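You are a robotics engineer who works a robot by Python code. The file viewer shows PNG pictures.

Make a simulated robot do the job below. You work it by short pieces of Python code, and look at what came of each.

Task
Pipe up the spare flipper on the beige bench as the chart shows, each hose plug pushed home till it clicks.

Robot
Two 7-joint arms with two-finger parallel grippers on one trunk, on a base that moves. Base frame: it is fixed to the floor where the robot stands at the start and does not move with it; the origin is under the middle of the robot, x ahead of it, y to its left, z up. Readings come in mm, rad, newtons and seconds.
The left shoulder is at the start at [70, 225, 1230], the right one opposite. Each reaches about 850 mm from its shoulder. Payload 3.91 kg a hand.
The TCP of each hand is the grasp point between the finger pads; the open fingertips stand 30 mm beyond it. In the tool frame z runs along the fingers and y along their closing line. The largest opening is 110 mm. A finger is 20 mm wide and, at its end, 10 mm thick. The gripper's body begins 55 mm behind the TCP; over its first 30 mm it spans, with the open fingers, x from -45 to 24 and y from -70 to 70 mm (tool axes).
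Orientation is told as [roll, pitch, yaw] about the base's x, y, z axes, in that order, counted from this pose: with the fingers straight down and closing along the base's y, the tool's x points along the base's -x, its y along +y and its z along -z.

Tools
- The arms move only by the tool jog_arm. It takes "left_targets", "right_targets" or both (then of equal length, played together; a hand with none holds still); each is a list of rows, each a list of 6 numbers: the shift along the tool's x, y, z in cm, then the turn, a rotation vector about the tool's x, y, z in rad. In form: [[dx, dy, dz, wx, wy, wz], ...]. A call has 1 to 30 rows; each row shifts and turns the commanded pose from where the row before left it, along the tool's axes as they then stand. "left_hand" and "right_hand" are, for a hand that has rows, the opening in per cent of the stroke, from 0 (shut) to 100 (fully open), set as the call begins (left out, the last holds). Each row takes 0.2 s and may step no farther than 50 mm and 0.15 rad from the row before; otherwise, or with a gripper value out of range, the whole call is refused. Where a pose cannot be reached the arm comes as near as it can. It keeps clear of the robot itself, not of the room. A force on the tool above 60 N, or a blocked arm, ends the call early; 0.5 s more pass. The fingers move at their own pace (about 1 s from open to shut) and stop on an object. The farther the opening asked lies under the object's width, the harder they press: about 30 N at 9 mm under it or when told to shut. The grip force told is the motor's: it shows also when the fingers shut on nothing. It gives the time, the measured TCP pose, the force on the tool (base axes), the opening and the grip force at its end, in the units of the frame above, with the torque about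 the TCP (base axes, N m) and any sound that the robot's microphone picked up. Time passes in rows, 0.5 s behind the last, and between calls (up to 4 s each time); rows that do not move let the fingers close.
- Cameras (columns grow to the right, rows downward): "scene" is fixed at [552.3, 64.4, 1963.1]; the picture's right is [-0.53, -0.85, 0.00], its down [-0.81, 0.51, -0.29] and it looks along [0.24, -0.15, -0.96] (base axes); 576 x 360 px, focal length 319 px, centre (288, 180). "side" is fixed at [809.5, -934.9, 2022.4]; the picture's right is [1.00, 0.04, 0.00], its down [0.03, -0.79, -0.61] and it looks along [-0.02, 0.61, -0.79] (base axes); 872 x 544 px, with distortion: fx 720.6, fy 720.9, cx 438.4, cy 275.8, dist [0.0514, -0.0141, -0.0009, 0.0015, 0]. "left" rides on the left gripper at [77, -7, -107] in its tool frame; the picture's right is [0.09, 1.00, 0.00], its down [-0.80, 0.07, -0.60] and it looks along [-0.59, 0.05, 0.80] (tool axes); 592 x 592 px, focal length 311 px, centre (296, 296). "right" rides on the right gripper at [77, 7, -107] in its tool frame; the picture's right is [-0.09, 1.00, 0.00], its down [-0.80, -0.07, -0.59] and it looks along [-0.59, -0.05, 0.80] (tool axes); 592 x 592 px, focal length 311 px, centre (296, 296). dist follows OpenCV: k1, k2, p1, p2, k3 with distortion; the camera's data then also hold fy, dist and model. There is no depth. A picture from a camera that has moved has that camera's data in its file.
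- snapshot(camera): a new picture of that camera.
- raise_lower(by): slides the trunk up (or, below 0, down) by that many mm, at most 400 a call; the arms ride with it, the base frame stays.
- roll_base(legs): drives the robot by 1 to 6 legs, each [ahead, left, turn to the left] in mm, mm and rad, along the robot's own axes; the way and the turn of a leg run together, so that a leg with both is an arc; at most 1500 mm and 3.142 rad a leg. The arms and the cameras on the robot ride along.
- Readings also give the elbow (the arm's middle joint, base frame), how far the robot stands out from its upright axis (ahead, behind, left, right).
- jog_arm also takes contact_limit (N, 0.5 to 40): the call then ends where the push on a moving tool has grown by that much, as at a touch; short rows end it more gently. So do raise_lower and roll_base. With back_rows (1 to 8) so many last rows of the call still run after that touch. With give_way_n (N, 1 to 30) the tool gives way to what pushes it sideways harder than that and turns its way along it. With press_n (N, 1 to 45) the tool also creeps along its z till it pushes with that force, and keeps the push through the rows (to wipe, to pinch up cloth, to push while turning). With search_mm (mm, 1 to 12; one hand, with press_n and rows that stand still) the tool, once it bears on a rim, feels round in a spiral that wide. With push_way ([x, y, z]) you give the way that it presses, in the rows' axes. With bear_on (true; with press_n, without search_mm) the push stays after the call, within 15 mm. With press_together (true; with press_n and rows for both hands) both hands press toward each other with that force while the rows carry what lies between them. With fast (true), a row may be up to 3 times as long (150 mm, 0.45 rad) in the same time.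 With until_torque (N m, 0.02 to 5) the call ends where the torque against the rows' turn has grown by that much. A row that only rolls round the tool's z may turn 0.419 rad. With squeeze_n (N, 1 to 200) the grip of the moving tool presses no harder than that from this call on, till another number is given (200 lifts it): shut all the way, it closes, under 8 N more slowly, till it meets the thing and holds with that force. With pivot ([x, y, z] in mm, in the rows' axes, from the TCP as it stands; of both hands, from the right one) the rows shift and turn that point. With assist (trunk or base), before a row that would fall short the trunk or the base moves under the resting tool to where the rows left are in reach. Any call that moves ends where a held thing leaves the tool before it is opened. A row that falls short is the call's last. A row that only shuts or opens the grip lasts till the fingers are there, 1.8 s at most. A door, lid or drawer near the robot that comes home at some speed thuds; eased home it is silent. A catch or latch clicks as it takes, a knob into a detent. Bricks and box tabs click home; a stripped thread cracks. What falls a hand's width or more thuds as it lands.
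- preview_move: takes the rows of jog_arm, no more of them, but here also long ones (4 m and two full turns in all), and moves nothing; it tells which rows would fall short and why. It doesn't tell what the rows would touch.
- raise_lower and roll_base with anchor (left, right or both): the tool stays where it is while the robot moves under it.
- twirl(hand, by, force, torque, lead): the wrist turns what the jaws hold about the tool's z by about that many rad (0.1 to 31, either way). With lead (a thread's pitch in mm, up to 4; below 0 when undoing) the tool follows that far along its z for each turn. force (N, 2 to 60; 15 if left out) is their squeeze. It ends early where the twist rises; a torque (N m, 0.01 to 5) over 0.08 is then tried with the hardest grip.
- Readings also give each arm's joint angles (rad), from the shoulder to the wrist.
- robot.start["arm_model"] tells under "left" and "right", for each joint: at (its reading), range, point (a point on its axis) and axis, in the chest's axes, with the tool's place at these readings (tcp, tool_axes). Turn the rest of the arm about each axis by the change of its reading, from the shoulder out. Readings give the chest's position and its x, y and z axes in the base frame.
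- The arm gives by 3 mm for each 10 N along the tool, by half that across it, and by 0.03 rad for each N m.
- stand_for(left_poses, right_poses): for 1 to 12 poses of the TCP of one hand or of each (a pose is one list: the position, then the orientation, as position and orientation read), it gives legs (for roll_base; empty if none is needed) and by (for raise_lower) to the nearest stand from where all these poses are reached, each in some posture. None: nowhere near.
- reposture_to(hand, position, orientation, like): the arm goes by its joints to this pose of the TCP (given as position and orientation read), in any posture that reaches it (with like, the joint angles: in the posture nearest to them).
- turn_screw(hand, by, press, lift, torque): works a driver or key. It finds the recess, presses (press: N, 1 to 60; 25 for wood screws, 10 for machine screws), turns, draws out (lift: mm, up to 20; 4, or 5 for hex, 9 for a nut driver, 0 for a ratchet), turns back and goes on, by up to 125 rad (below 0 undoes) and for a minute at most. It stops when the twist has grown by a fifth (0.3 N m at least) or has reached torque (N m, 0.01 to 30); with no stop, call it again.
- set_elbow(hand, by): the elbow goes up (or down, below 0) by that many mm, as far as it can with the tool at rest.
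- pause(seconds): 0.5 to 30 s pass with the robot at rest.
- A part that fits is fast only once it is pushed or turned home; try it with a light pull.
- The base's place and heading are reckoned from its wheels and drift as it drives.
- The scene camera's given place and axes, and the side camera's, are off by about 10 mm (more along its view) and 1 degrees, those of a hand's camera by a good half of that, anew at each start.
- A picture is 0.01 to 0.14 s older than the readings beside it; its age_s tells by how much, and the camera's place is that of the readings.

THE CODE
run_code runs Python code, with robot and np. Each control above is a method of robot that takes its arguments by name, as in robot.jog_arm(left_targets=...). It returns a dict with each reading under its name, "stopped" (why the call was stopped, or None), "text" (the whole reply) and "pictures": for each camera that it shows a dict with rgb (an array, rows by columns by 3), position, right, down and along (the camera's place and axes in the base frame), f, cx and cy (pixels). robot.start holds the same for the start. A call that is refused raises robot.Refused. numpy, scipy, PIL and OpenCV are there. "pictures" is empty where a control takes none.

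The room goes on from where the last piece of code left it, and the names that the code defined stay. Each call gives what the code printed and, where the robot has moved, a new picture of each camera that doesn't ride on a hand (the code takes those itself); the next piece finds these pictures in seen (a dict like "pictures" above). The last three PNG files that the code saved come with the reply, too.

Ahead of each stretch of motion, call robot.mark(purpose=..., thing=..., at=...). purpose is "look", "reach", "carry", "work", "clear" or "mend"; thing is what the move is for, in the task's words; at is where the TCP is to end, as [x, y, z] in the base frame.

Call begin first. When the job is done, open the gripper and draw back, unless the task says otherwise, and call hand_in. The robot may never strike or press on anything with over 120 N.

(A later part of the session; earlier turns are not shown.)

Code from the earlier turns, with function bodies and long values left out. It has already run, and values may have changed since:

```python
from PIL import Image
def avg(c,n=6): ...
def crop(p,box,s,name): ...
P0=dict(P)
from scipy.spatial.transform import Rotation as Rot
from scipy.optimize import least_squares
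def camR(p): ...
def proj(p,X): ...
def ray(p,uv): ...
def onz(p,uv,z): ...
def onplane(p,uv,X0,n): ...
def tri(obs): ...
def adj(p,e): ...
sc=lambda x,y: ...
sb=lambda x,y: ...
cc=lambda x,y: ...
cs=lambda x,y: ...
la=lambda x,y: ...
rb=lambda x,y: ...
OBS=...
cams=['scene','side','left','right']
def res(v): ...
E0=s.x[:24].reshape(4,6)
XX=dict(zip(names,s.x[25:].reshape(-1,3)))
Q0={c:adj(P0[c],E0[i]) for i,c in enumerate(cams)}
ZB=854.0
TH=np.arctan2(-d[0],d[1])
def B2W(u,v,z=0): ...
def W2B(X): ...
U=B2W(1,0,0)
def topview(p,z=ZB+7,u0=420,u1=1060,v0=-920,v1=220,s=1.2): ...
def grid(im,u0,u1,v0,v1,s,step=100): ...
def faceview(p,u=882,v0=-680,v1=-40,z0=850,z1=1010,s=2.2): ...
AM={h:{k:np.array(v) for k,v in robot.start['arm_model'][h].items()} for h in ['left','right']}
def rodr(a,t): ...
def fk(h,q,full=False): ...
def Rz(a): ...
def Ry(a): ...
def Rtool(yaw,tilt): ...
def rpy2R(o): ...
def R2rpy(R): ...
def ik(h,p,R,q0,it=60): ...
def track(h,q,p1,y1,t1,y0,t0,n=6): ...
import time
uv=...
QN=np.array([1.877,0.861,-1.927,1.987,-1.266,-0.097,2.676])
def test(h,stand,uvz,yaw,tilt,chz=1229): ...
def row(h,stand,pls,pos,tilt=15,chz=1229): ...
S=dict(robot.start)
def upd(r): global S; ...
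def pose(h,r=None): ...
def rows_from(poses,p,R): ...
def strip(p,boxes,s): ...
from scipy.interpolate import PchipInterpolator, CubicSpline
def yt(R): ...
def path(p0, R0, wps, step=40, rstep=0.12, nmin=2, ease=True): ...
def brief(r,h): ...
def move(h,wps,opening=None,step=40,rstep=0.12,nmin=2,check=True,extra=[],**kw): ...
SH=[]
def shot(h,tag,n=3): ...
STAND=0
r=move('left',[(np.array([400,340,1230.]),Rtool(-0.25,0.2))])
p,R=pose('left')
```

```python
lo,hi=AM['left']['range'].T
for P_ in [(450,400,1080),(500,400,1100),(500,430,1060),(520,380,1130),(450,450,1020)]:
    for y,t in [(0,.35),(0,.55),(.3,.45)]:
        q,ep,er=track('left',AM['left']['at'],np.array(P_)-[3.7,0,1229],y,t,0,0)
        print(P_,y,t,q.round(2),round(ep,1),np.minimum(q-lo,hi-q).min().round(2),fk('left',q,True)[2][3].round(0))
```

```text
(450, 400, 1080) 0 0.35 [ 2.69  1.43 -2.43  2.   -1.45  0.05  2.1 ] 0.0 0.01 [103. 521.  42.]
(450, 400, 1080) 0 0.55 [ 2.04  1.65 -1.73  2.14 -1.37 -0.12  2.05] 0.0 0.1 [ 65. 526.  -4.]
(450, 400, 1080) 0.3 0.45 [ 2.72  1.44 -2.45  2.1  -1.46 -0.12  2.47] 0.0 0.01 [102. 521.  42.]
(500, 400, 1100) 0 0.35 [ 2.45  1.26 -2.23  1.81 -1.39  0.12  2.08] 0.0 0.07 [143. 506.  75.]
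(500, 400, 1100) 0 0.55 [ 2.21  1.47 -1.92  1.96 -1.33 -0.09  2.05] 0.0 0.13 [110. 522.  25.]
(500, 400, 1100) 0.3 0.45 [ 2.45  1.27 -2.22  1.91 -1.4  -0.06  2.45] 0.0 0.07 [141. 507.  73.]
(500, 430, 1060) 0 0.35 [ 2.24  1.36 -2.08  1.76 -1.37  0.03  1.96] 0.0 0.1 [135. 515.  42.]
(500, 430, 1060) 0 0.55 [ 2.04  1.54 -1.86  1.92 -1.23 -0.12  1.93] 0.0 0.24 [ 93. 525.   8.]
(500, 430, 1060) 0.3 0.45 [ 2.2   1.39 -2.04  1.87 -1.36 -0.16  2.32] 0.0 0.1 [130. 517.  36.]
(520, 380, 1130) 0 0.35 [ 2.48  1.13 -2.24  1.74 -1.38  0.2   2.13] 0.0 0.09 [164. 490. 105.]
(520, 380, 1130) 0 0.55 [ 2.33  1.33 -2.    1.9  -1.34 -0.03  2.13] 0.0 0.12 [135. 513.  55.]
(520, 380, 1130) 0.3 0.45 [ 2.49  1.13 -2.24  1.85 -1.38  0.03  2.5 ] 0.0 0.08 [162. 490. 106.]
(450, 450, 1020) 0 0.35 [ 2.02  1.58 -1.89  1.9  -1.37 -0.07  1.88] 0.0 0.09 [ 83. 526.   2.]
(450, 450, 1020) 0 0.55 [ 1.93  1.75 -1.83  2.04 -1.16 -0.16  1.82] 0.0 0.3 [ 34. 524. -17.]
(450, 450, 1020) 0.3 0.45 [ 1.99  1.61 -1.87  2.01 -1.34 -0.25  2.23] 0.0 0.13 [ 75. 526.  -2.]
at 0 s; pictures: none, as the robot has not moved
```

```python
robot.mark(purpose='reach',thing='black hose plug',at=[500,400,1100])
r=move('left',[(np.array([500,400,1100.]),Rtool(0,0.5))])
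tgt=B2W(260,-100)[:2]; th=TH+np.radians(5)
V=np.array([[np.sin(th),-(1-np.cos(th))],[1-np.cos(th),np.sin(th)]])/th
leg=np.linalg.solve(V,tgt); print(tgt,leg,th)
robot.mark(purpose='reach',thing='black hose plug',at=[607,295,885])
r=upd(robot.roll_base(legs=[[float(leg[0]),float(leg[1]),float(th)]])); print(r['text'])
STAND=1
shot('left','s1L'); shot('right','s1R')
crop(I_s1L,(0,0,592,400),2,'a.png'); crop(I_s1R,(0,0,592,400),2,'b.png')
```

```text
t=3.4 stop=None p=[ 497.9  399.8 1100.9] yaw=-0.0 tilt=28.5 rpy=[0.001, -0.498, -0.001] F=[0.9, -0.8, 0.1] w=110.2 g=0.1 q=[2.491, 1.422, -2.21, 1.953, -1.339, -0.028, 2.077]
[278.309 -11.995] [271.906 -69.069] 0.41136709851000614
t: 6.3
left_position: [580.5, 553.9, 1101.6]
left_orientation: [-0.003, -0.497, 0.399]
left_contact_force: [0.3, 0.4, 0.3]
left_ft_torque: [0.02, 0.03, 0.01]
left_width: 110.2
left_gripper_force: 0.1
left_joint angles: [2.489, 1.421, -2.21, 1.951, -1.339, -0.026, 2.077]
left_elbow: [182.9, 513.3, 1272.9]
right_position: [720.0, -29.7, 1220.6]
right_orientation: [-0.001, 0.003, 0.401]
right_contact_force: [-0.5, 0.0, 0.3]
right_ft_torque: [0.0, 0.02, 0.02]
right_width: 109.9
right_gripper_force: 0.1
right_joint angles: [-0.281, 2.552, 0.817, 1.972, -1.349, 0.948, 2.649]
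right_elbow: [568.4, -298.7, 1476.6]
trunk travel left (down, up): [-727.0, 213.0]
robot x, y, heading: [279.2, -10.9, 0.402]
stands out: [522.0, 265.0, 589.0, 456.0]
chest position: [279.1, -7.3, 1232.8]
chest axes: [[0.9203, 0.3912, -0.0034], [-0.3912, 0.9203, -0.0011], [0.0027, 0.0023, 1.0]]
at 6 s; pictures: scene, side, a.png, b.png
```

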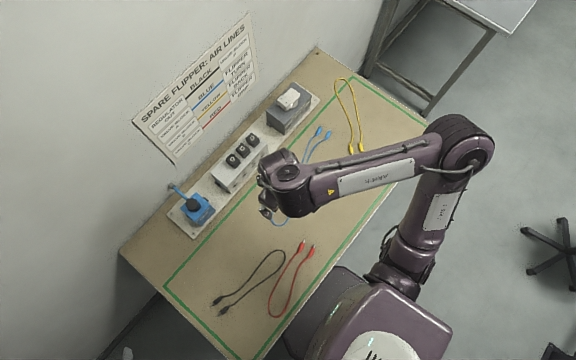

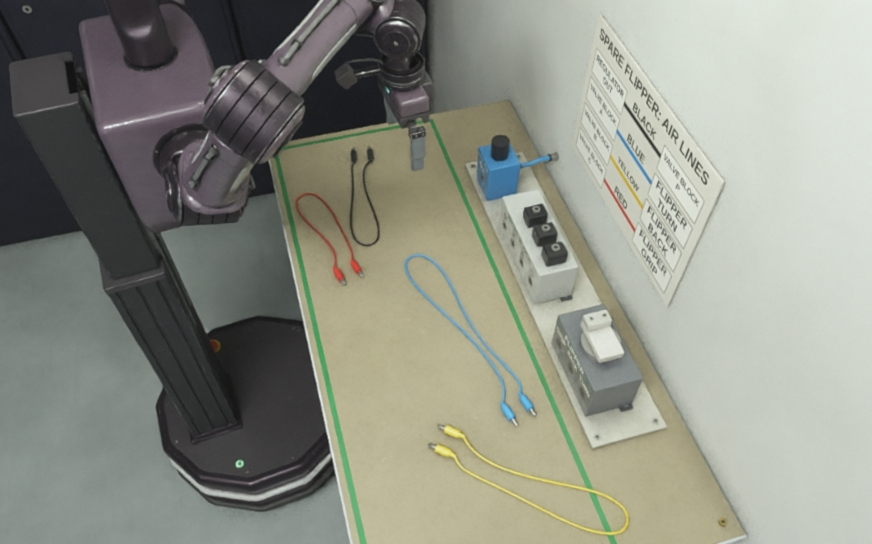

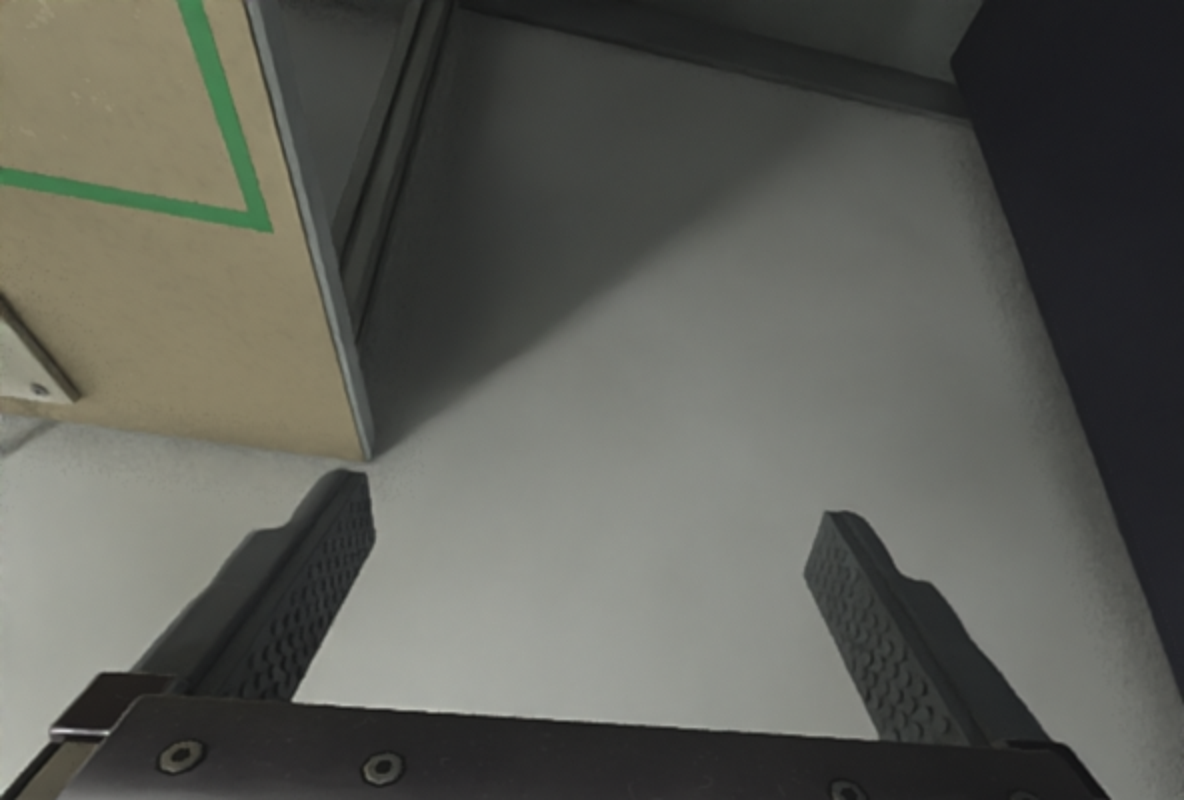

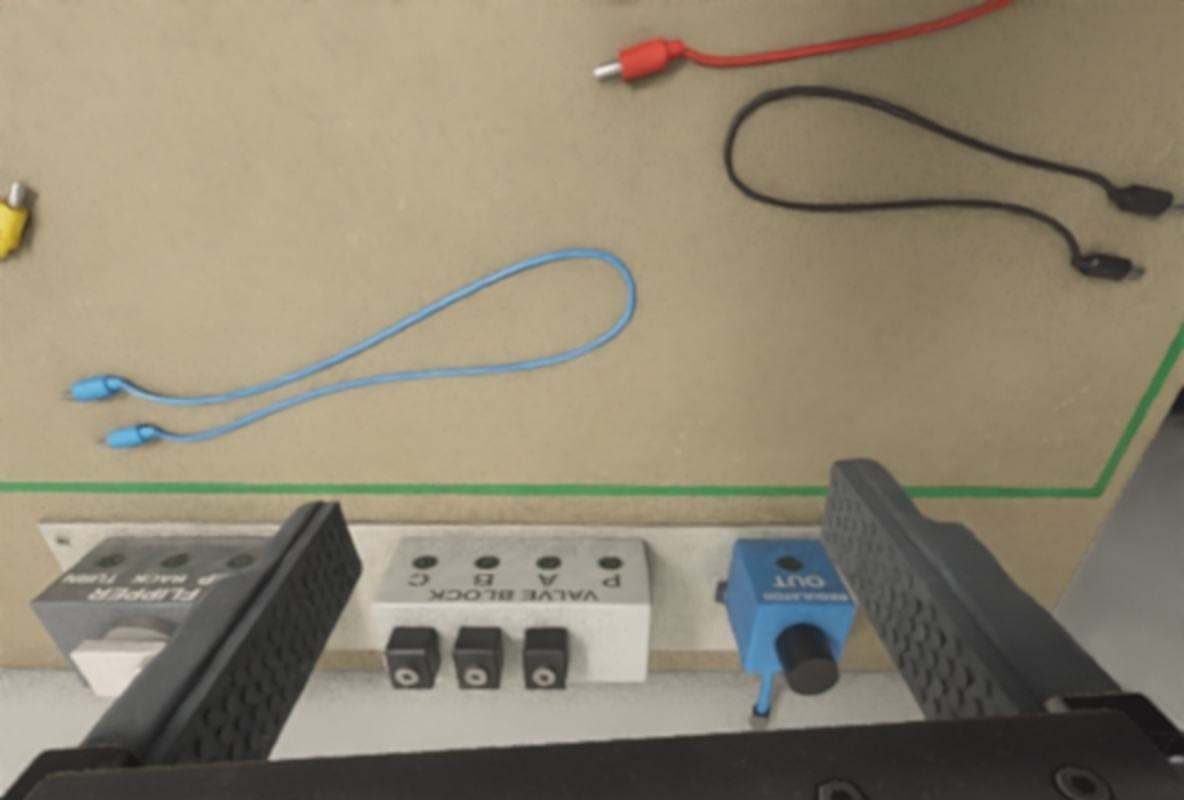

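```python
I_s1R=shot('right','s1R',8)
crop(I_s1R,(10,230,200,360),7,'a.png'); crop(I_s1R,(180,230,440,370),5,'b.png'); crop(I_s1R,(280,0,592,260),4,'c.png')
```

```text
at 6 s; pictures: a.png, b.png, c.png
```

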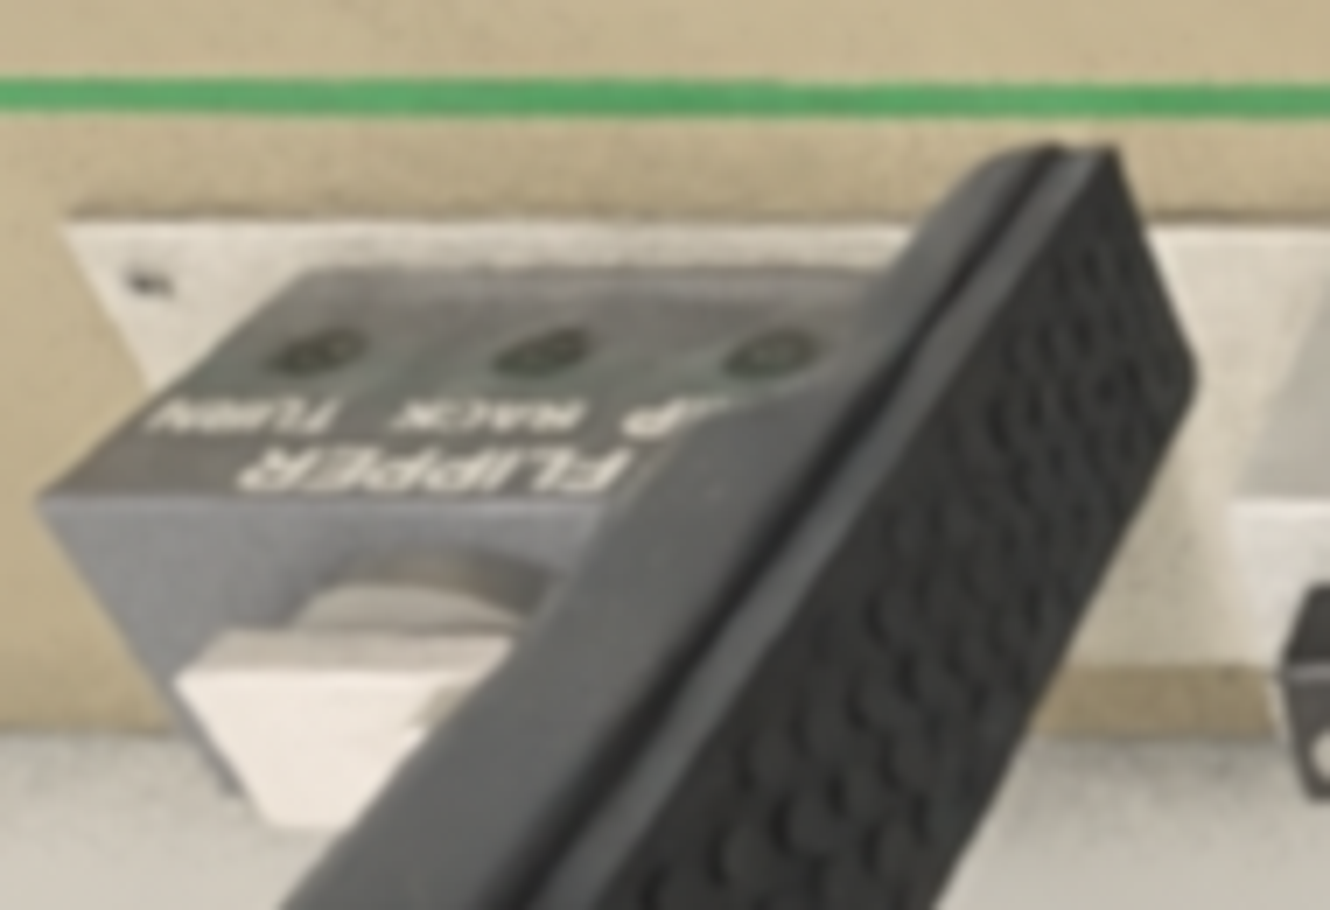

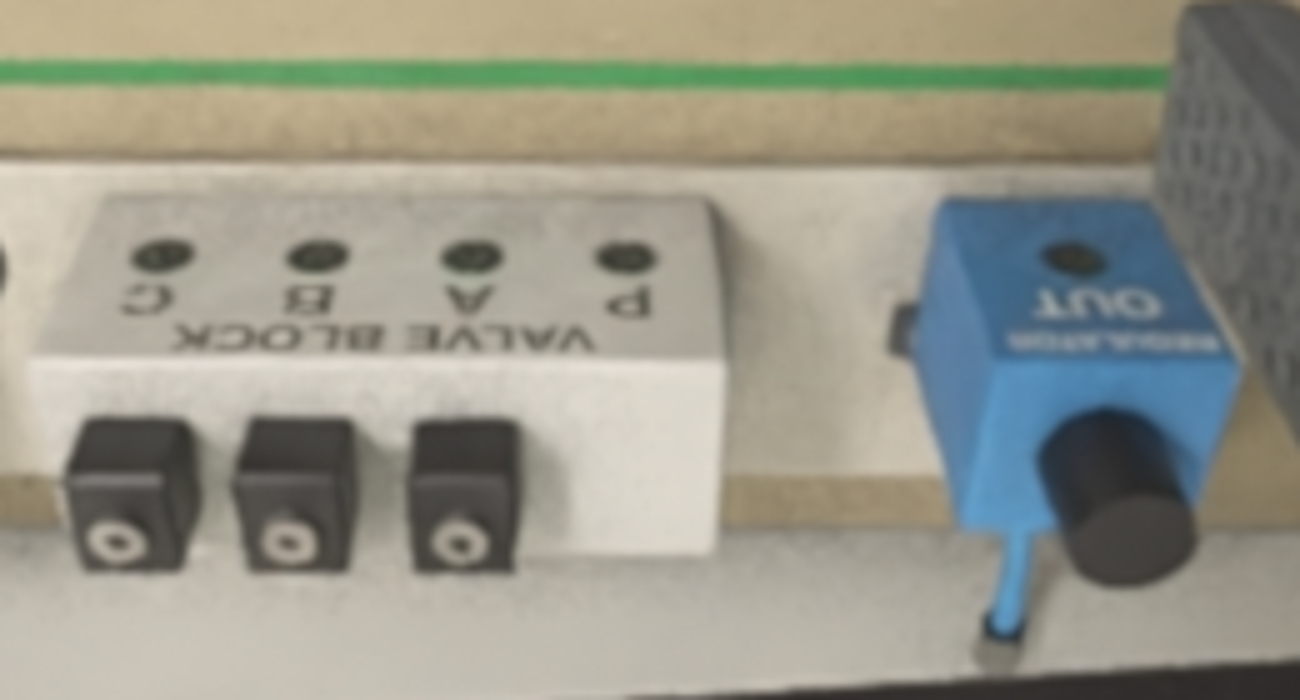

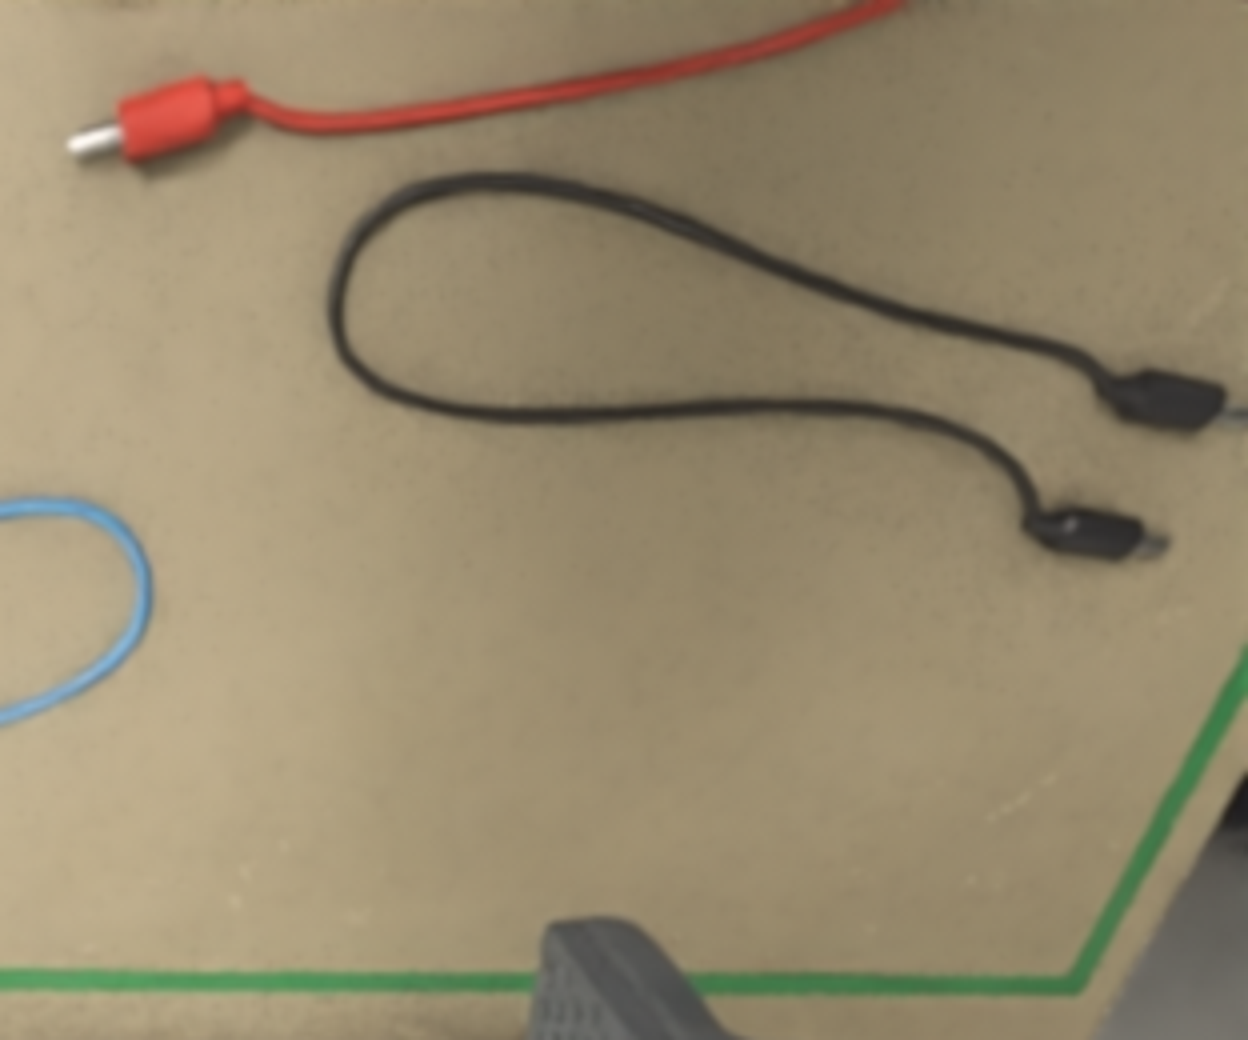

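```python
IM={}
for c in cams:
    IM[c]=dict(P0[c]); IM[c].update(h=c,stand=0)
for h in ['left','right']: IM[h]['tcp']=pose(h,robot.start)
IM['s1R']=I_s1R; IM['s1L']=I_s1L
def add(tag,box,s,**pts):
    if tag not in IM: IM[tag]=globals()['I_'+tag]
    for n,(x,y) in pts.items():
        OBS.setdefault(n,[]); OBS[n]=[o for o in OBS[n] if o[0]!=tag]+[(tag,(box[0]+x/s,box[1]+y/s))]
add('side',(450,120),4,OUT=(128,226),P=(217,419),A=(250,492),B=(285,567),C=(320,645),GRIP=(435,885),BACK=(483,990),TURN=(531,1095))
add('s1R',(10,230),7,TURN=(316,351),BACK=(541,351),GRIP=(768,352),sFR=(148,283),fFR=(36,500))
add('s1R',(180,230),5,C=(162,256),B=(317,256),A=(471,257),P=(626,258),OUT=(1075,259),vFR=(27,358),vFL=(727,362),rFR=(995,360),rFL=(1243,364),so3=(116,541),so2=(289,542),so1=(459,543),knob=(1133,540))
add('s1R',(280,0),4,R2=(168,119),R2t=(68,147),K1=(1178,400),K2=(1098,534),gFL=(1075,985))
add('s1R',(0,0),2,B1=(91,389),B2=(124,437))
add('s1L',(0,0),2,gFL=(259,219),sBL=(39,390))
FING={'left':[((10,-55,30),(183.1,236.1)),((-10,-55,30),(188.0,269.4)),((10,55,30),(412.2,255.6)),((-10,55,30),(402.0,287.2))],
      'right':[((10,-55,30),(169.4,250.6)),((-10,-55,30),(181.4,285.6)),((10,55,30),(416.9,230.8)),((-10,55,30),(411.1,267.8))]}
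MOUNT={}
for h in ['left','right']:
    sg=1 if h=='left' else -1
    Rm=np.mean([IM[t]['tcp'][1].T@camR(IM[t]) for t in IM if IM[t]['h']==h],0); u_,_,vt=np.linalg.svd(Rm); Rm=u_@vt
    MOUNT[h]=dict(position=np.array([77.3,-6.8*sg,-106.8]),right=Rm[:,0],down=Rm[:,1],along=Rm[:,2],f=310.8,cx=296,cy=296)
    print(h,[(IM[t]['tcp'][1].T@(IM[t]['position']-IM[t]['tcp'][0])).round(1) for t in IM if IM[t]['h']==h])
STC={0:np.zeros(2),1:np.array([279.2,-10.9])}
def standT(k,e):
    R=Rz(e[2]); c=np.r_[STC[k],0]; return R,c+np.r_[e[:2],0]-R@c
def tocam(p,R,t):
    q=dict(p); q['position']=R@p['position']+t; q['right'],q['down'],q['along']=(R@camR(p)).T; return q
FLAT7={'R1','R2','K1','K2','B1','B2','Y1','Y2','R1t','R2t'}; FLAT0={'gNL','gFL','hole'}
PORTS=['OUT','P','A','B','C','GRIP','BACK','TURN']
EXTRA=[]
def BA(verbose=True):
    global EC,ES,ZB,XX,QQ,EI,PR
    nm=[n for n in OBS if len(OBS[n])>=2 or n in FLAT7 or n in FLAT0]; tags=[t for t in IM if IM[t]['h'] in('left','right')]; ks=[k for k in STC if k>0]
    x0=[]
    for n in nm:
        if n in XX: x0.append(XX[n])
        elif n in FLAT7 or n in FLAT0: x0.append(onz(cal(IM[OBS[n][0][0]]),OBS[n][0][1],ZB+(7 if n in FLAT7 else 0)))
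        else: x0.append(tri([(cal(IM[t]),uv) for t,uv in OBS[n]]))
    v0=np.r_[np.concatenate([EC[c] for c in cams]),np.concatenate([ES.get(k,np.zeros(3)) for k in ks]),np.concatenate([EI.get(t,np.zeros(6)) for t in tags]),ZB,PR,np.ravel(x0)]
    byim={t:([i for i,n in enumerate(nm) for o in OBS[n] if o[0]==t],np.array([o[1] for n in nm for o in OBS[n] if o[0]==t])) for t in IM}
    def unpack(v):
        ec=dict(zip(cams,v[:24].reshape(4,6))); i=24; es=dict(zip(ks,v[i:i+3*len(ks)].reshape(-1,3))); es[0]=np.zeros(3); i+=3*len(ks)
        ei=dict(zip(tags,v[i:i+6*len(tags)].reshape(-1,6))); i+=6*len(tags)
        return ec,es,ei,v[i],v[i+1],v[i+2:].reshape(-1,3)
    def camof(t,ec,es,ei):
        p=IM[t]
        if p['h'] in('scene','side'): return adj(p,ec[p['h']])
        return tocam(adj(p,ec[p['h']]+ei[t]),*standT(p['stand'],es[p['stand']]))
    def res(v):
        ec,es,ei,zb,pr,X=unpack(v); r=[]
        for t,(ix,uv) in byim.items():
            if ix: r.append(((proj(camof(t,ec,es,ei),X[ix]).reshape(-1,2)-uv)/0.6).ravel())
        D=dict(zip(nm,X))
        r.append([(D[n][2]-zb-pr)/0.7 for n in nm if n in FLAT7]); r.append([(D[n][2]-zb)/0.7 for n in nm if n in FLAT0]); r.append([(pr-7.5)/1.0])
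        zs=np.array([D[n][2] for n in PORTS]); r.append((zs-zs.mean())/0.7)
        for c in cams:
            s_=1 if c in('scene','side') else .55
            r.append(ec[c]/np.array([7*s_,7*s_,16*s_,.011*s_,.011*s_,.011*s_]))
        for k in ks: r.append(es[k]/np.array([15,15,.03]))
        for t in tags: r.append(ei[t]/np.array([.5,.5,.5,.0015,.0015,.0015]))
        for h in FING:
            m=adj(MOUNT[h],ec[h]); r.append(((proj(m,[f[0] for f in FING[h]])-np.array([f[1] for f in FING[h]]))/0.8).ravel())
        for f in EXTRA: r.append(f(D,zb,ec,es))
        return np.concatenate(r)
    s=least_squares(res,v0,loss='soft_l1',x_scale='jac',max_nfev=30)
    EC,ES,EI,ZB,PR,X=unpack(s.x); XX.update(zip(nm,X))
    QQ={t:camof(t,EC,ES,EI) for t in IM}
    if verbose:
        print('cost',s.cost,'ZB',ZB,'PR',PR); print({c:EC[c].round(4).tolist() for c in cams}); print(ES)
        for n in nm:
            e=[(t,(proj(QQ[t],XX[n])-uv).round(1).tolist()) for t,uv in OBS[n] if np.abs(proj(QQ[t],XX[n])-uv).max()>1.3]
            if e: print('  resid',n,e)
        for h in FING: print(h,(proj(adj(MOUNT[h],EC[h]),[f[0] for f in FING[h]])-np.array([f[1] for f in FING[h]])).round(1).tolist())
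        print({n:W2B(XX[n]).round(1).tolist() for n in PORTS})
def cal(p):
    # calibrated camera in the true (start) frame
    if p.get('h') in('scene','side'): return adj(p,EC[p['h']])
    return tocam(adj(p,EC[p['h']]),*standT(p['stand'],ES.get(p['stand'],np.zeros(3))))
def rep(X,k=None):
    # true -> reckoned frame of the present stand
    k=STAND if k is None else k; R,t=standT(k,ES.get(k,np.zeros(3))); return R.T@(np.asarray(X,float)-t)
def repyaw(y): return y-ES.get(STAND,np.zeros(3))[2]
EC=dict(zip(cams,E0)); ES={}; EI={}; PR=7.5
t=time.time(); BA(); print(time.time()-t)
print(rep(XX['K1']),rep(XX['K2']))
```

```text
left [array([  77.8,   -6.5, -107.5]), array([  79.3,   -7.1, -107.5])]
right [array([  77.4,    6.8, -106. ]), array([  77.8,    6.5, -106.2])]
cost 50.336144731784465 ZB 845.6491885063912 PR 7.577300714967739
{'scene': [0.2603, -5.2372, -21.1319, 0.0054, 0.0011, -0.003], 'side': [4.5107, 8.7382, 2.2867, 0.0027, 0.0024, -0.0032], 'left': [-1.144, -2.4945, 1.7376, 0.0021, -0.0001, -0.0038], 'right': [0.9044, -2.449, 13.0079, -0.0015, 0.0038, 0.0011]}
{1: array([ 3.629, -4.054,  0.017]), 0: array([0., 0., 0.])}
  resid gFL [('side', [-1.7, -0.9])]
  resid knob [('side', [-0.6, 1.6])]
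  resid GRIP [('side', [-0.1, 1.9])]
left [[0.2, -0.8], [0.2, 2.1], [0.3, -1.3], [-1.4, 0.6]]
right [[-0.6, -0.6], [0.9, 0.8], [0.1, -1.0], [-0.2, 1.3]]
{'OUT': [886.3, -90.1, 894.7], 'P': [886.4, -236.3, 894.8], 'A': [886.2, -286.8, 894.7], 'B': [886.3, -337.0, 894.6], 'C': [886.2, -387.2, 894.6], 'GRIP': [885.4, -535.4, 895.0], 'BACK': [886.2, -588.8, 894.5], 'TURN': [886.7, -641.8, 894.0]}
7.152132511138916
[574.119 295.441 853.253] [612.12  300.961 853.093]
at 6 s; pictures: none, as the robot has not moved
```

```python
c=QQ['s1R']
print({n:W2B(XX[n]).round(0).tolist() for n in ['vFL','vFR','so1','knob','rFL','fFL','fFR']})
zt=XX['vFL'][2]
a=W2B(onz(c,(180+465/5,230+420/5),zt)); print('solenoid foot',a, W2B(onplane(c,(180+465/5,230+478/5),B2W(a[0],0),U)))
print('knob foot',W2B(onz(c,(180+1105/5,230+408/5),zt)))
print('flipper disc',W2B(onz(c,(10+440/7,230+548/7),zt)))
print('R2 plug',[W2B(onz(c,(280+x/4,y/4),ZB+8)).round(1) for x,y in [(68,147),(122,133),(212,107),(245,95),(158,88),(178,148)]])
TILT=np.radians(15)
def chest():
    return np.array(S['chest position']),np.array(S['chest axes']).T
def ikw(h,p,R,q0):
    c,A=chest(); return ik(h,A.T@(p-c),A.T@R,q0,100)
yK=repyaw(TH+np.radians(84)); Rk=Rtool(yK,TILT); pk=rep(XX['K2'])-25*Rk[:,2]
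pre=pk-Rk[:,2]*110
q,ep,er=ikw('right',pre,Rk,QN); print(pre,q,ep,er)
c_,A=chest(); q0=np.array(S['right_joint angles'])
for s_ in np.linspace(0,1,9):
    P_,R_,pts,_=fk('right',q0+(q-q0)*s_,True); print(W2B(A@P_+c_).round(0),(A@R_[:,2]).round(2),W2B(A@pts[3]+c_).round(0))
```

```text
{'vFL': [887.0, -209.0, 949.0], 'vFR': [888.0, -416.0, 948.0], 'so1': [926.0, -287.0, 985.0], 'knob': [919.0, -92.0, 992.0], 'rFL': [884.0, -57.0, 953.0], 'fFL': [889.0, -510.0, 946.0], 'fFR': [887.0, -666.0, 949.0]}
solenoid foot [ 909.933 -286.728  948.976] [ 909.933 -285.254  975.402]
knob foot [904.393 -91.883 948.976]
flipper disc [ 900.027 -586.716  948.976]
R2 plug [array([ 578.2, -252.5,  853.6]), array([ 575. , -237.2,  853.6]), array([ 569.3, -212.1,  853.6]), array([ 566.6, -203. ,  853.6]), array([ 565.3, -227.5,  853.6]), array([ 578.2, -221.1,  853.6])]
[619.14  266.733 983.493] [ 1.812  0.066 -1.814  1.637 -1.067  0.166  1.82 ] 1.0345658394727079e-13 2.0639597433873872e-16
[ 667. -258. 1223.] [ 0. -0. -1.] [ 442. -462. 1477.]
[ 699. -361. 1241.] [ 0.09  0.27 -0.96] [ 385. -541. 1427.]
[ 715. -421. 1207.] [ 0.12  0.51 -0.85] [ 360. -594. 1344.]
[ 741. -408. 1147.] [ 0.07  0.7  -0.71] [ 381. -612. 1253.]
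[ 769. -319. 1099.] [-0.07  0.8  -0.59] [ 440. -595. 1183.]
[ 772. -184. 1077.] [-0.25  0.79 -0.56] [ 521. -546. 1155.]
[ 736.  -53. 1063.] [-0.38  0.67 -0.64] [ 594. -472. 1174.]
[ 686.   33. 1031.] [-0.33  0.46 -0.82] [ 638. -384. 1229.]
[672.  56. 983.] [-0.05  0.25 -0.97] [ 638. -292. 1300.]
at 6 s; pictures: none, as the robot has not moved
```

```python
robot.mark(purpose='reach',thing='black hose plug',at=pk.round(0).tolist())
r=upd(robot.reposture_to(hand='right',position=pre.tolist(),orientation=R2rpy(Rk).tolist(),like=q.tolist())); brief(r,'right')
shot('right','k2a',6); crop(I_k2a,(0,0,592,400),2,'a.png')
uv=proj(cal(I_k2a),XX['K2']); print(uv, proj(cal(I_k2a),XX['K1']))
b=(int(uv[0])-90,int(uv[1])-60,int(uv[0])+90,int(uv[1])+60); print(b); crop(I_k2a,b,7,'b.png')
```

```text
Traceback (most recent call last):
  File "code18", line 3, in <module>
    r=upd(robot.reposture_to(hand='right',position=pre.tolist(),orientation=R2rpy(Rk).tolist(),like=q.tolist())); brief(r,'right')
          ~~~~~~~~~~~~~~~~~~^^^^^^^^^^^^^^^^^^^^^^^^^^^^^^^^^^^^^^^^^^^^^^^^^^^^^^^^^^^^^^^^^^^^^^^^^^^^^^^^^^^
Refused: it found no way there; nothing moved
at 6 s; pictures: scene, side
```

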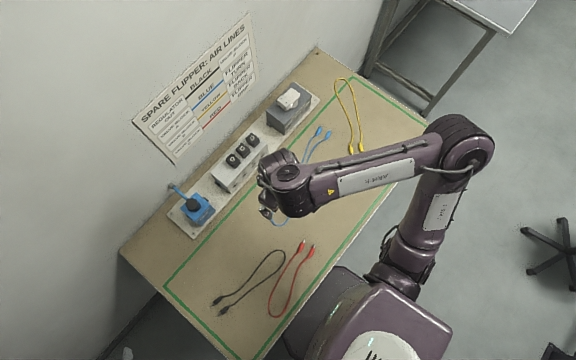

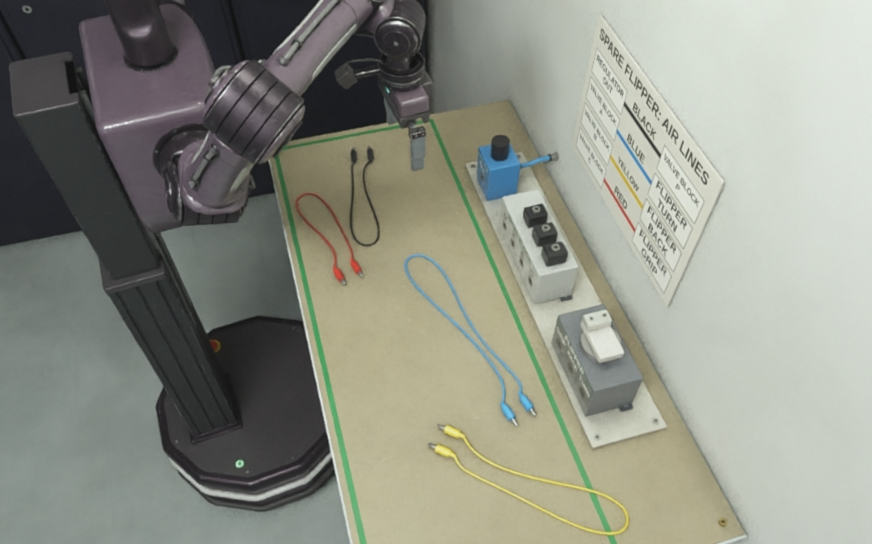

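```python
def sweep(q):
    Ps=np.array([A@fk('right',q0+(q-q0)*s_)[0]+c_ for s_ in np.linspace(0,1,21)])
    a,b=Ps[0],Ps[-1]; t=np.clip((Ps-a)@(b-a)/((b-a)@(b-a)),0,1)
    d=np.linalg.norm(Ps-a-t[:,None]*(b-a),axis=1).max()
    d2=np.linalg.norm(Ps-a-np.linspace(0,1,21)[:,None]*(b-a),axis=1).max()
    return d,d2,min(a[2],b[2])-Ps[:,2].min()
print(sweep(q))
for v,z,y in [(56,983,84),(30,1040,84),(-30,1050,84),(-100,1060,70),(-160,1080,60),(-220,1100,50),(-280,1100,40)]:
  for u in (670,720):
    P_=rep(B2W(u,v,z)); R_=Rtool(repyaw(TH+np.radians(y)),TILT)
    for like in (QN,np.array([2.6,.5,-2.2,1.8,-1.3,.5,2.0]),np.array([1.4,1.0,-1.4,1.8,-1.0,0,2.0])):
        c,A=chest(); q1,ep,er=ik('right',A.T@(P_-c),A.T@R_,like,14)
        print(u,v,z,y,q1.round(2),round(ep,1),np.round(sweep(q1)))
```

```text
(np.float64(184.23531365513162), np.float64(277.67162633346254), np.float64(0.0))
670 56 983 84 [ 1.83  0.07 -1.83  1.65 -1.04  0.18  1.84] 0.0 [182. 275.   0.]
670 56 983 84 [ 2.02  0.   -2.04  1.69 -0.8   0.3   1.97] 0.0 [167. 258.   0.]
670 56 983 84 [ 1.62  0.09 -1.61  1.6  -1.28  0.01  1.72] 0.0 [202. 294.   0.]
720 56 983 84 [ 1.83  0.05 -1.87  1.48 -1.03  0.25  1.7 ] 0.0 [196. 286.   0.]
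720 56 983 84 [ 1.99 -0.01 -2.08  1.52 -0.8   0.38  1.85] 0.0 [180. 269.   0.]
720 56 983 84 [ 1.63  0.07 -1.63  1.42 -1.27  0.07  1.56] 0.0 [218. 307.   0.]
670 30 1040 84 [ 1.94  0.17 -1.77  1.75 -1.1   0.28  1.86] 0.0 [167. 259.   0.]
670 30 1040 84 [ 2.14  0.12 -1.98  1.79 -0.85  0.39  1.98] 0.0 [156. 243.   0.]
670 30 1040 84 [ 1.75  0.18 -1.56  1.7  -1.33  0.14  1.76] 0.0 [181. 273.   0.]
720 30 1040 84 [ 1.94  0.14 -1.82  1.57 -1.1   0.34  1.71] 0.0 [182. 270.   0.]
720 30 1040 84 [ 2.11  0.09 -2.03  1.62 -0.85  0.46  1.85] 0.0 [169. 254.   0.]
720 30 1040 84 [ 1.75  0.16 -1.59  1.52 -1.32  0.17  1.6 ] 0.0 [197. 287.   0.]
670 -30 1050 84 [ 1.98  0.37 -1.77  1.91 -1.12  0.28  1.82] 0.0 [161. 234.   0.]
670 -30 1050 84 [ 2.19  0.31 -2.01  1.95 -0.87  0.39  1.92] 0.0 [151. 220.   0.]
670 -30 1050 84 [ 1.78  0.38 -1.56  1.88 -1.33  0.17  1.75] 0.0 [172. 245.   0.]
720 -30 1050 84 [ 1.97  0.34 -1.82  1.74 -1.12  0.33  1.68] 0.0 [175. 246.   0.]
720 -30 1050 84 [ 2.15  0.28 -2.04  1.78 -0.88  0.45  1.79] 0.0 [164. 232.   0.]
720 -30 1050 84 [ 1.78  0.35 -1.59  1.69 -1.33  0.2   1.59] 0.0 [188. 260.   0.]
670 -100 1060 70 [ 2.03  0.6  -1.78  2.1  -1.17  0.25  2.01] 0.0 [161. 212.   0.]
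670 -100 1060 70 [ 2.26  0.54 -2.03  2.13 -0.94  0.33  2.08] 0.0 [153. 201.   0.]
670 -100 1060 70 [ 1.84  0.61 -1.58  2.08 -1.34  0.17  1.96] 0.0 [168. 219.   0.]
720 -100 1060 70 [ 2.01  0.56 -1.82  1.92 -1.17  0.28  1.86] 0.0 [175. 224.   0.]
720 -100 1060 70 [ 2.21  0.5  -2.06  1.95 -0.95  0.37  1.95] 0.0 [165. 211.   0.]
720 -100 1060 70 [ 1.83  0.58 -1.6   1.89 -1.34  0.18  1.8 ] 0.0 [183. 232.   0.]
670 -160 1080 60 [ 2.11  0.8  -1.79  2.21 -1.24  0.28  2.09] 0.0 [164. 196.   0.]
670 -160 1080 60 [ 2.35  0.74 -2.06  2.23 -1.03  0.35  2.14] 0.0 [158. 188.   0.]
670 -160 1080 60 [ 1.97  0.81 -1.63  2.2  -1.35  0.24  2.07] 0.0 [168. 199.   0.]
720 -160 1080 60 [ 2.08  0.74 -1.82  2.02 -1.24  0.29  1.95] 0.0 [177. 209.   0.]
720 -160 1080 60 [ 2.3   0.68 -2.09  2.05 -1.02  0.37  2.02] 0.0 [168. 198.   0.]
720 -160 1080 60 [ 1.94  0.76 -1.66  2.01 -1.35  0.23  1.92] 0.0 [181. 213.   0.]
670 -220 1100 50 [ 2.22  0.98 -1.82  2.28 -1.32  0.33  2.14] 0.0 [173. 186.   0.]
670 -220 1100 50 [ 2.47  0.93 -2.11  2.3  -1.15  0.38  2.17] 0.0 [168. 181.   0.]
670 -220 1100 50 [ 2.13  0.99 -1.72  2.27 -1.38  0.31  2.13] 0.0 [174. 187.   0.]
720 -220 1100 50 [ 2.17  0.91 -1.85  2.09 -1.31  0.31  2.01] 0.0 [185. 198.   0.]
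720 -220 1100 50 [ 2.41  0.85 -2.14  2.11 -1.13  0.39  2.06] 0.0 [178. 189.   0.]
720 -220 1100 50 [ 2.09  0.92 -1.75  2.08 -1.37  0.29  1.99] 0.0 [186. 199.   0.]
670 -280 1100 40 [ 2.34  1.17 -1.93  2.32 -1.4   0.32  2.14] 0.0 [183. 184.   0.]
670 -280 1100 40 [ 2.56  1.12 -2.19  2.33 -1.28  0.35  2.16] 0.0 [181. 181.   0.]
670 -280 1100 40 [ 2.21  1.18 -1.79  2.31 -1.45  0.3   2.13] 0.0 [183. 183.   0.]
720 -280 1100 40 [ 2.25  1.08 -1.92  2.13 -1.38  0.29  2.03] 0.0 [192. 193.   0.]
720 -280 1100 40 [ 2.48  1.02 -2.21  2.14 -1.23  0.35  2.07] 0.0 [187. 187.   1.]
720 -280 1100 40 [ 2.14  1.09 -1.8   2.12 -1.43  0.26  2.02] 0.0 [193. 193.   0.]
at 6 s; pictures: none, as the robot has not moved
```

```python
like=np.array([2.6,.5,-2.2,1.8,-1.3,.5,2.0])
robot.mark(purpose='reach',thing='black hose plug',at=pk.round(0).tolist())
for u,v,z,y in [(672,56,983,84),(665,-30,1040,84),(660,-100,1060,75),(660,-160,1080,65),(660,-220,1100,55)]:
    P_=rep(B2W(u,v,z)); R_=Rtool(repyaw(TH+np.radians(y)),TILT)
    c,A=chest(); q1,ep,er=ik('right',A.T@(P_-c),A.T@R_,like,14)
    try:
        r=upd(robot.reposture_to(hand='right',position=P_.tolist(),orientation=R2rpy(R_).tolist(),like=q1.tolist())); print('went to',u,v,z,y); brief(r,'right'); break
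    except robot.Refused as e: print(u,v,z,y,e)
shot('right','k2a',6); crop(I_k2a,(0,0,592,400),2,'a.png')
print(proj(cal(I_k2a),XX['K2']), proj(cal(I_k2a),XX['K1']))
```

```text
672 56 983 84 it found no way there; nothing moved
665 -30 1040 84 it found no way there; nothing moved
660 -100 1060 75 it found no way there; nothing moved
660 -160 1080 65 it found no way there; nothing moved
went to 660 -220 1100 55
t=12.9 stop=None p=[ 692.5   -1.3 1100.3] yaw=72.6 tilt=15.0 rpy=[0.003, -0.261, 1.267] F=[-0.4, -0.1, 0.7] w=109.9 g=0.1 q=[2.423, 0.976, -2.025, 2.33, -1.201, 0.398, 2.096]
[413.775 269.854] [440.074 260.336]
at 13 s; pictures: scene, side, a.png
```

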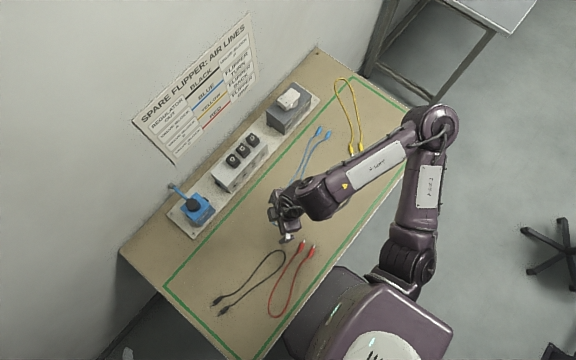

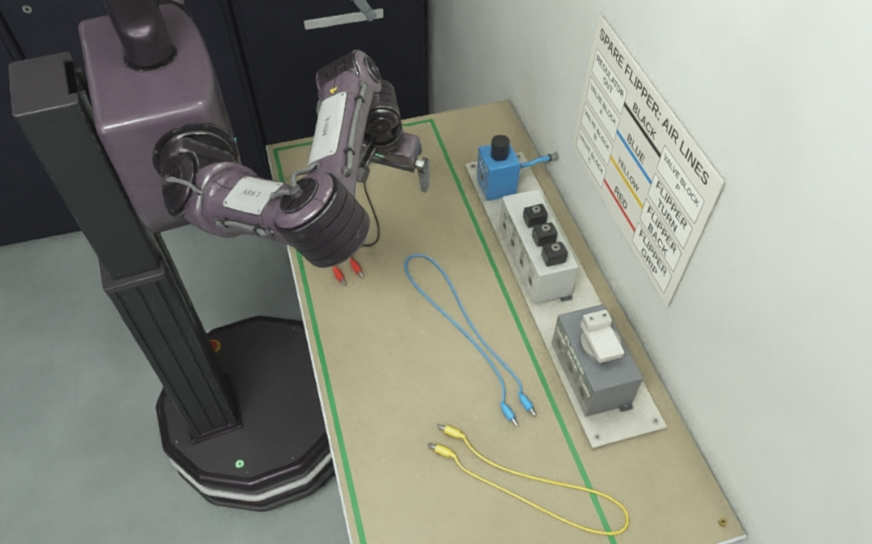

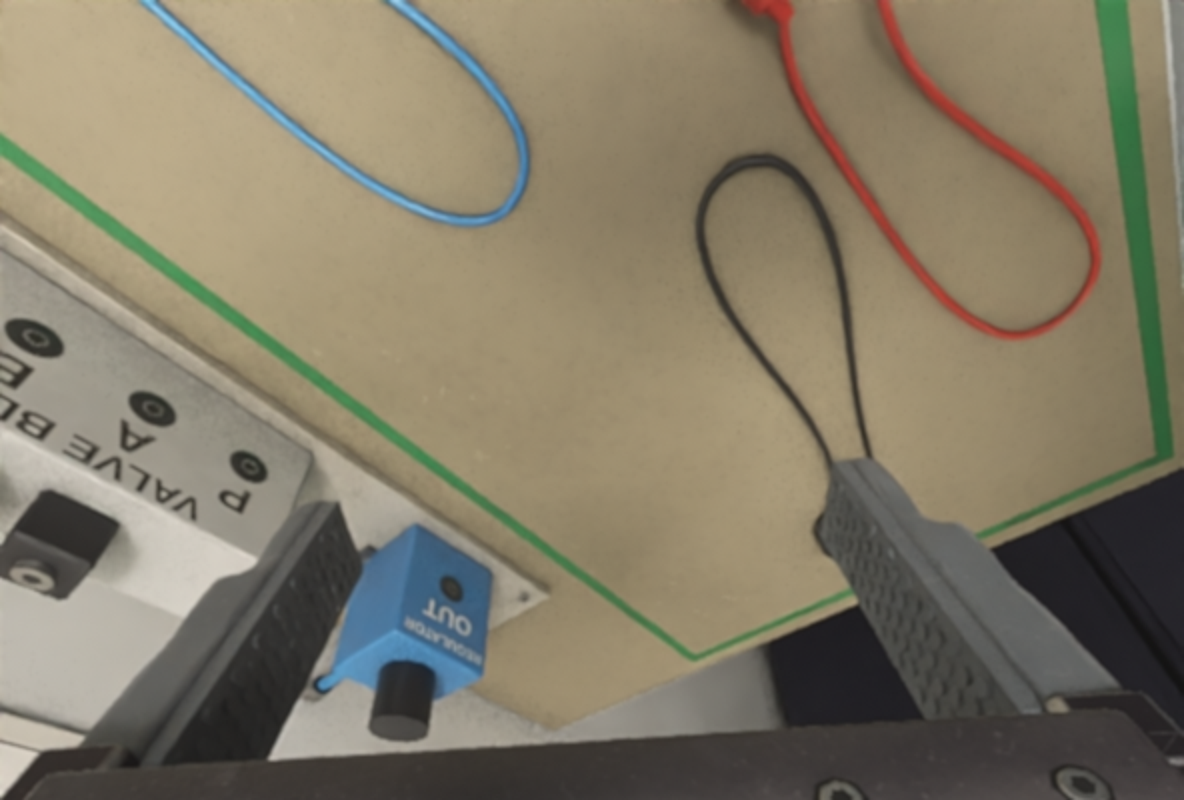

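```python
crop(I_k2a,(0,140,180,310),7,'a.png'); crop(I_k2a,(150,250,370,380),6,'b.png')
c=cal(I_k2a)
for n in ['B','A','P','so1']: print(n,(proj(c,XX[n])-[0,140])*7)
for n in ['OUT','sFL','gFL','knob','rFR','rFL']: print(n,(proj(c,XX[n])-[150,250])*6)
print(proj(c,XX['gNL'])*2)
```

```text
B [112.539 183.623]
A [523.97  432.991]
P [864.172 640.284]
so1 [  96.223 1025.217]
OUT [452.517 258.612]
sFL [668.131 289.741]
gFL [1178.692  468.429]
knob [289.376 678.397]
rFR [276.575 377.598]
rFL [544.685 525.429]
[1161.995  456.174]
at 13 s; pictures: a.png, b.png
```

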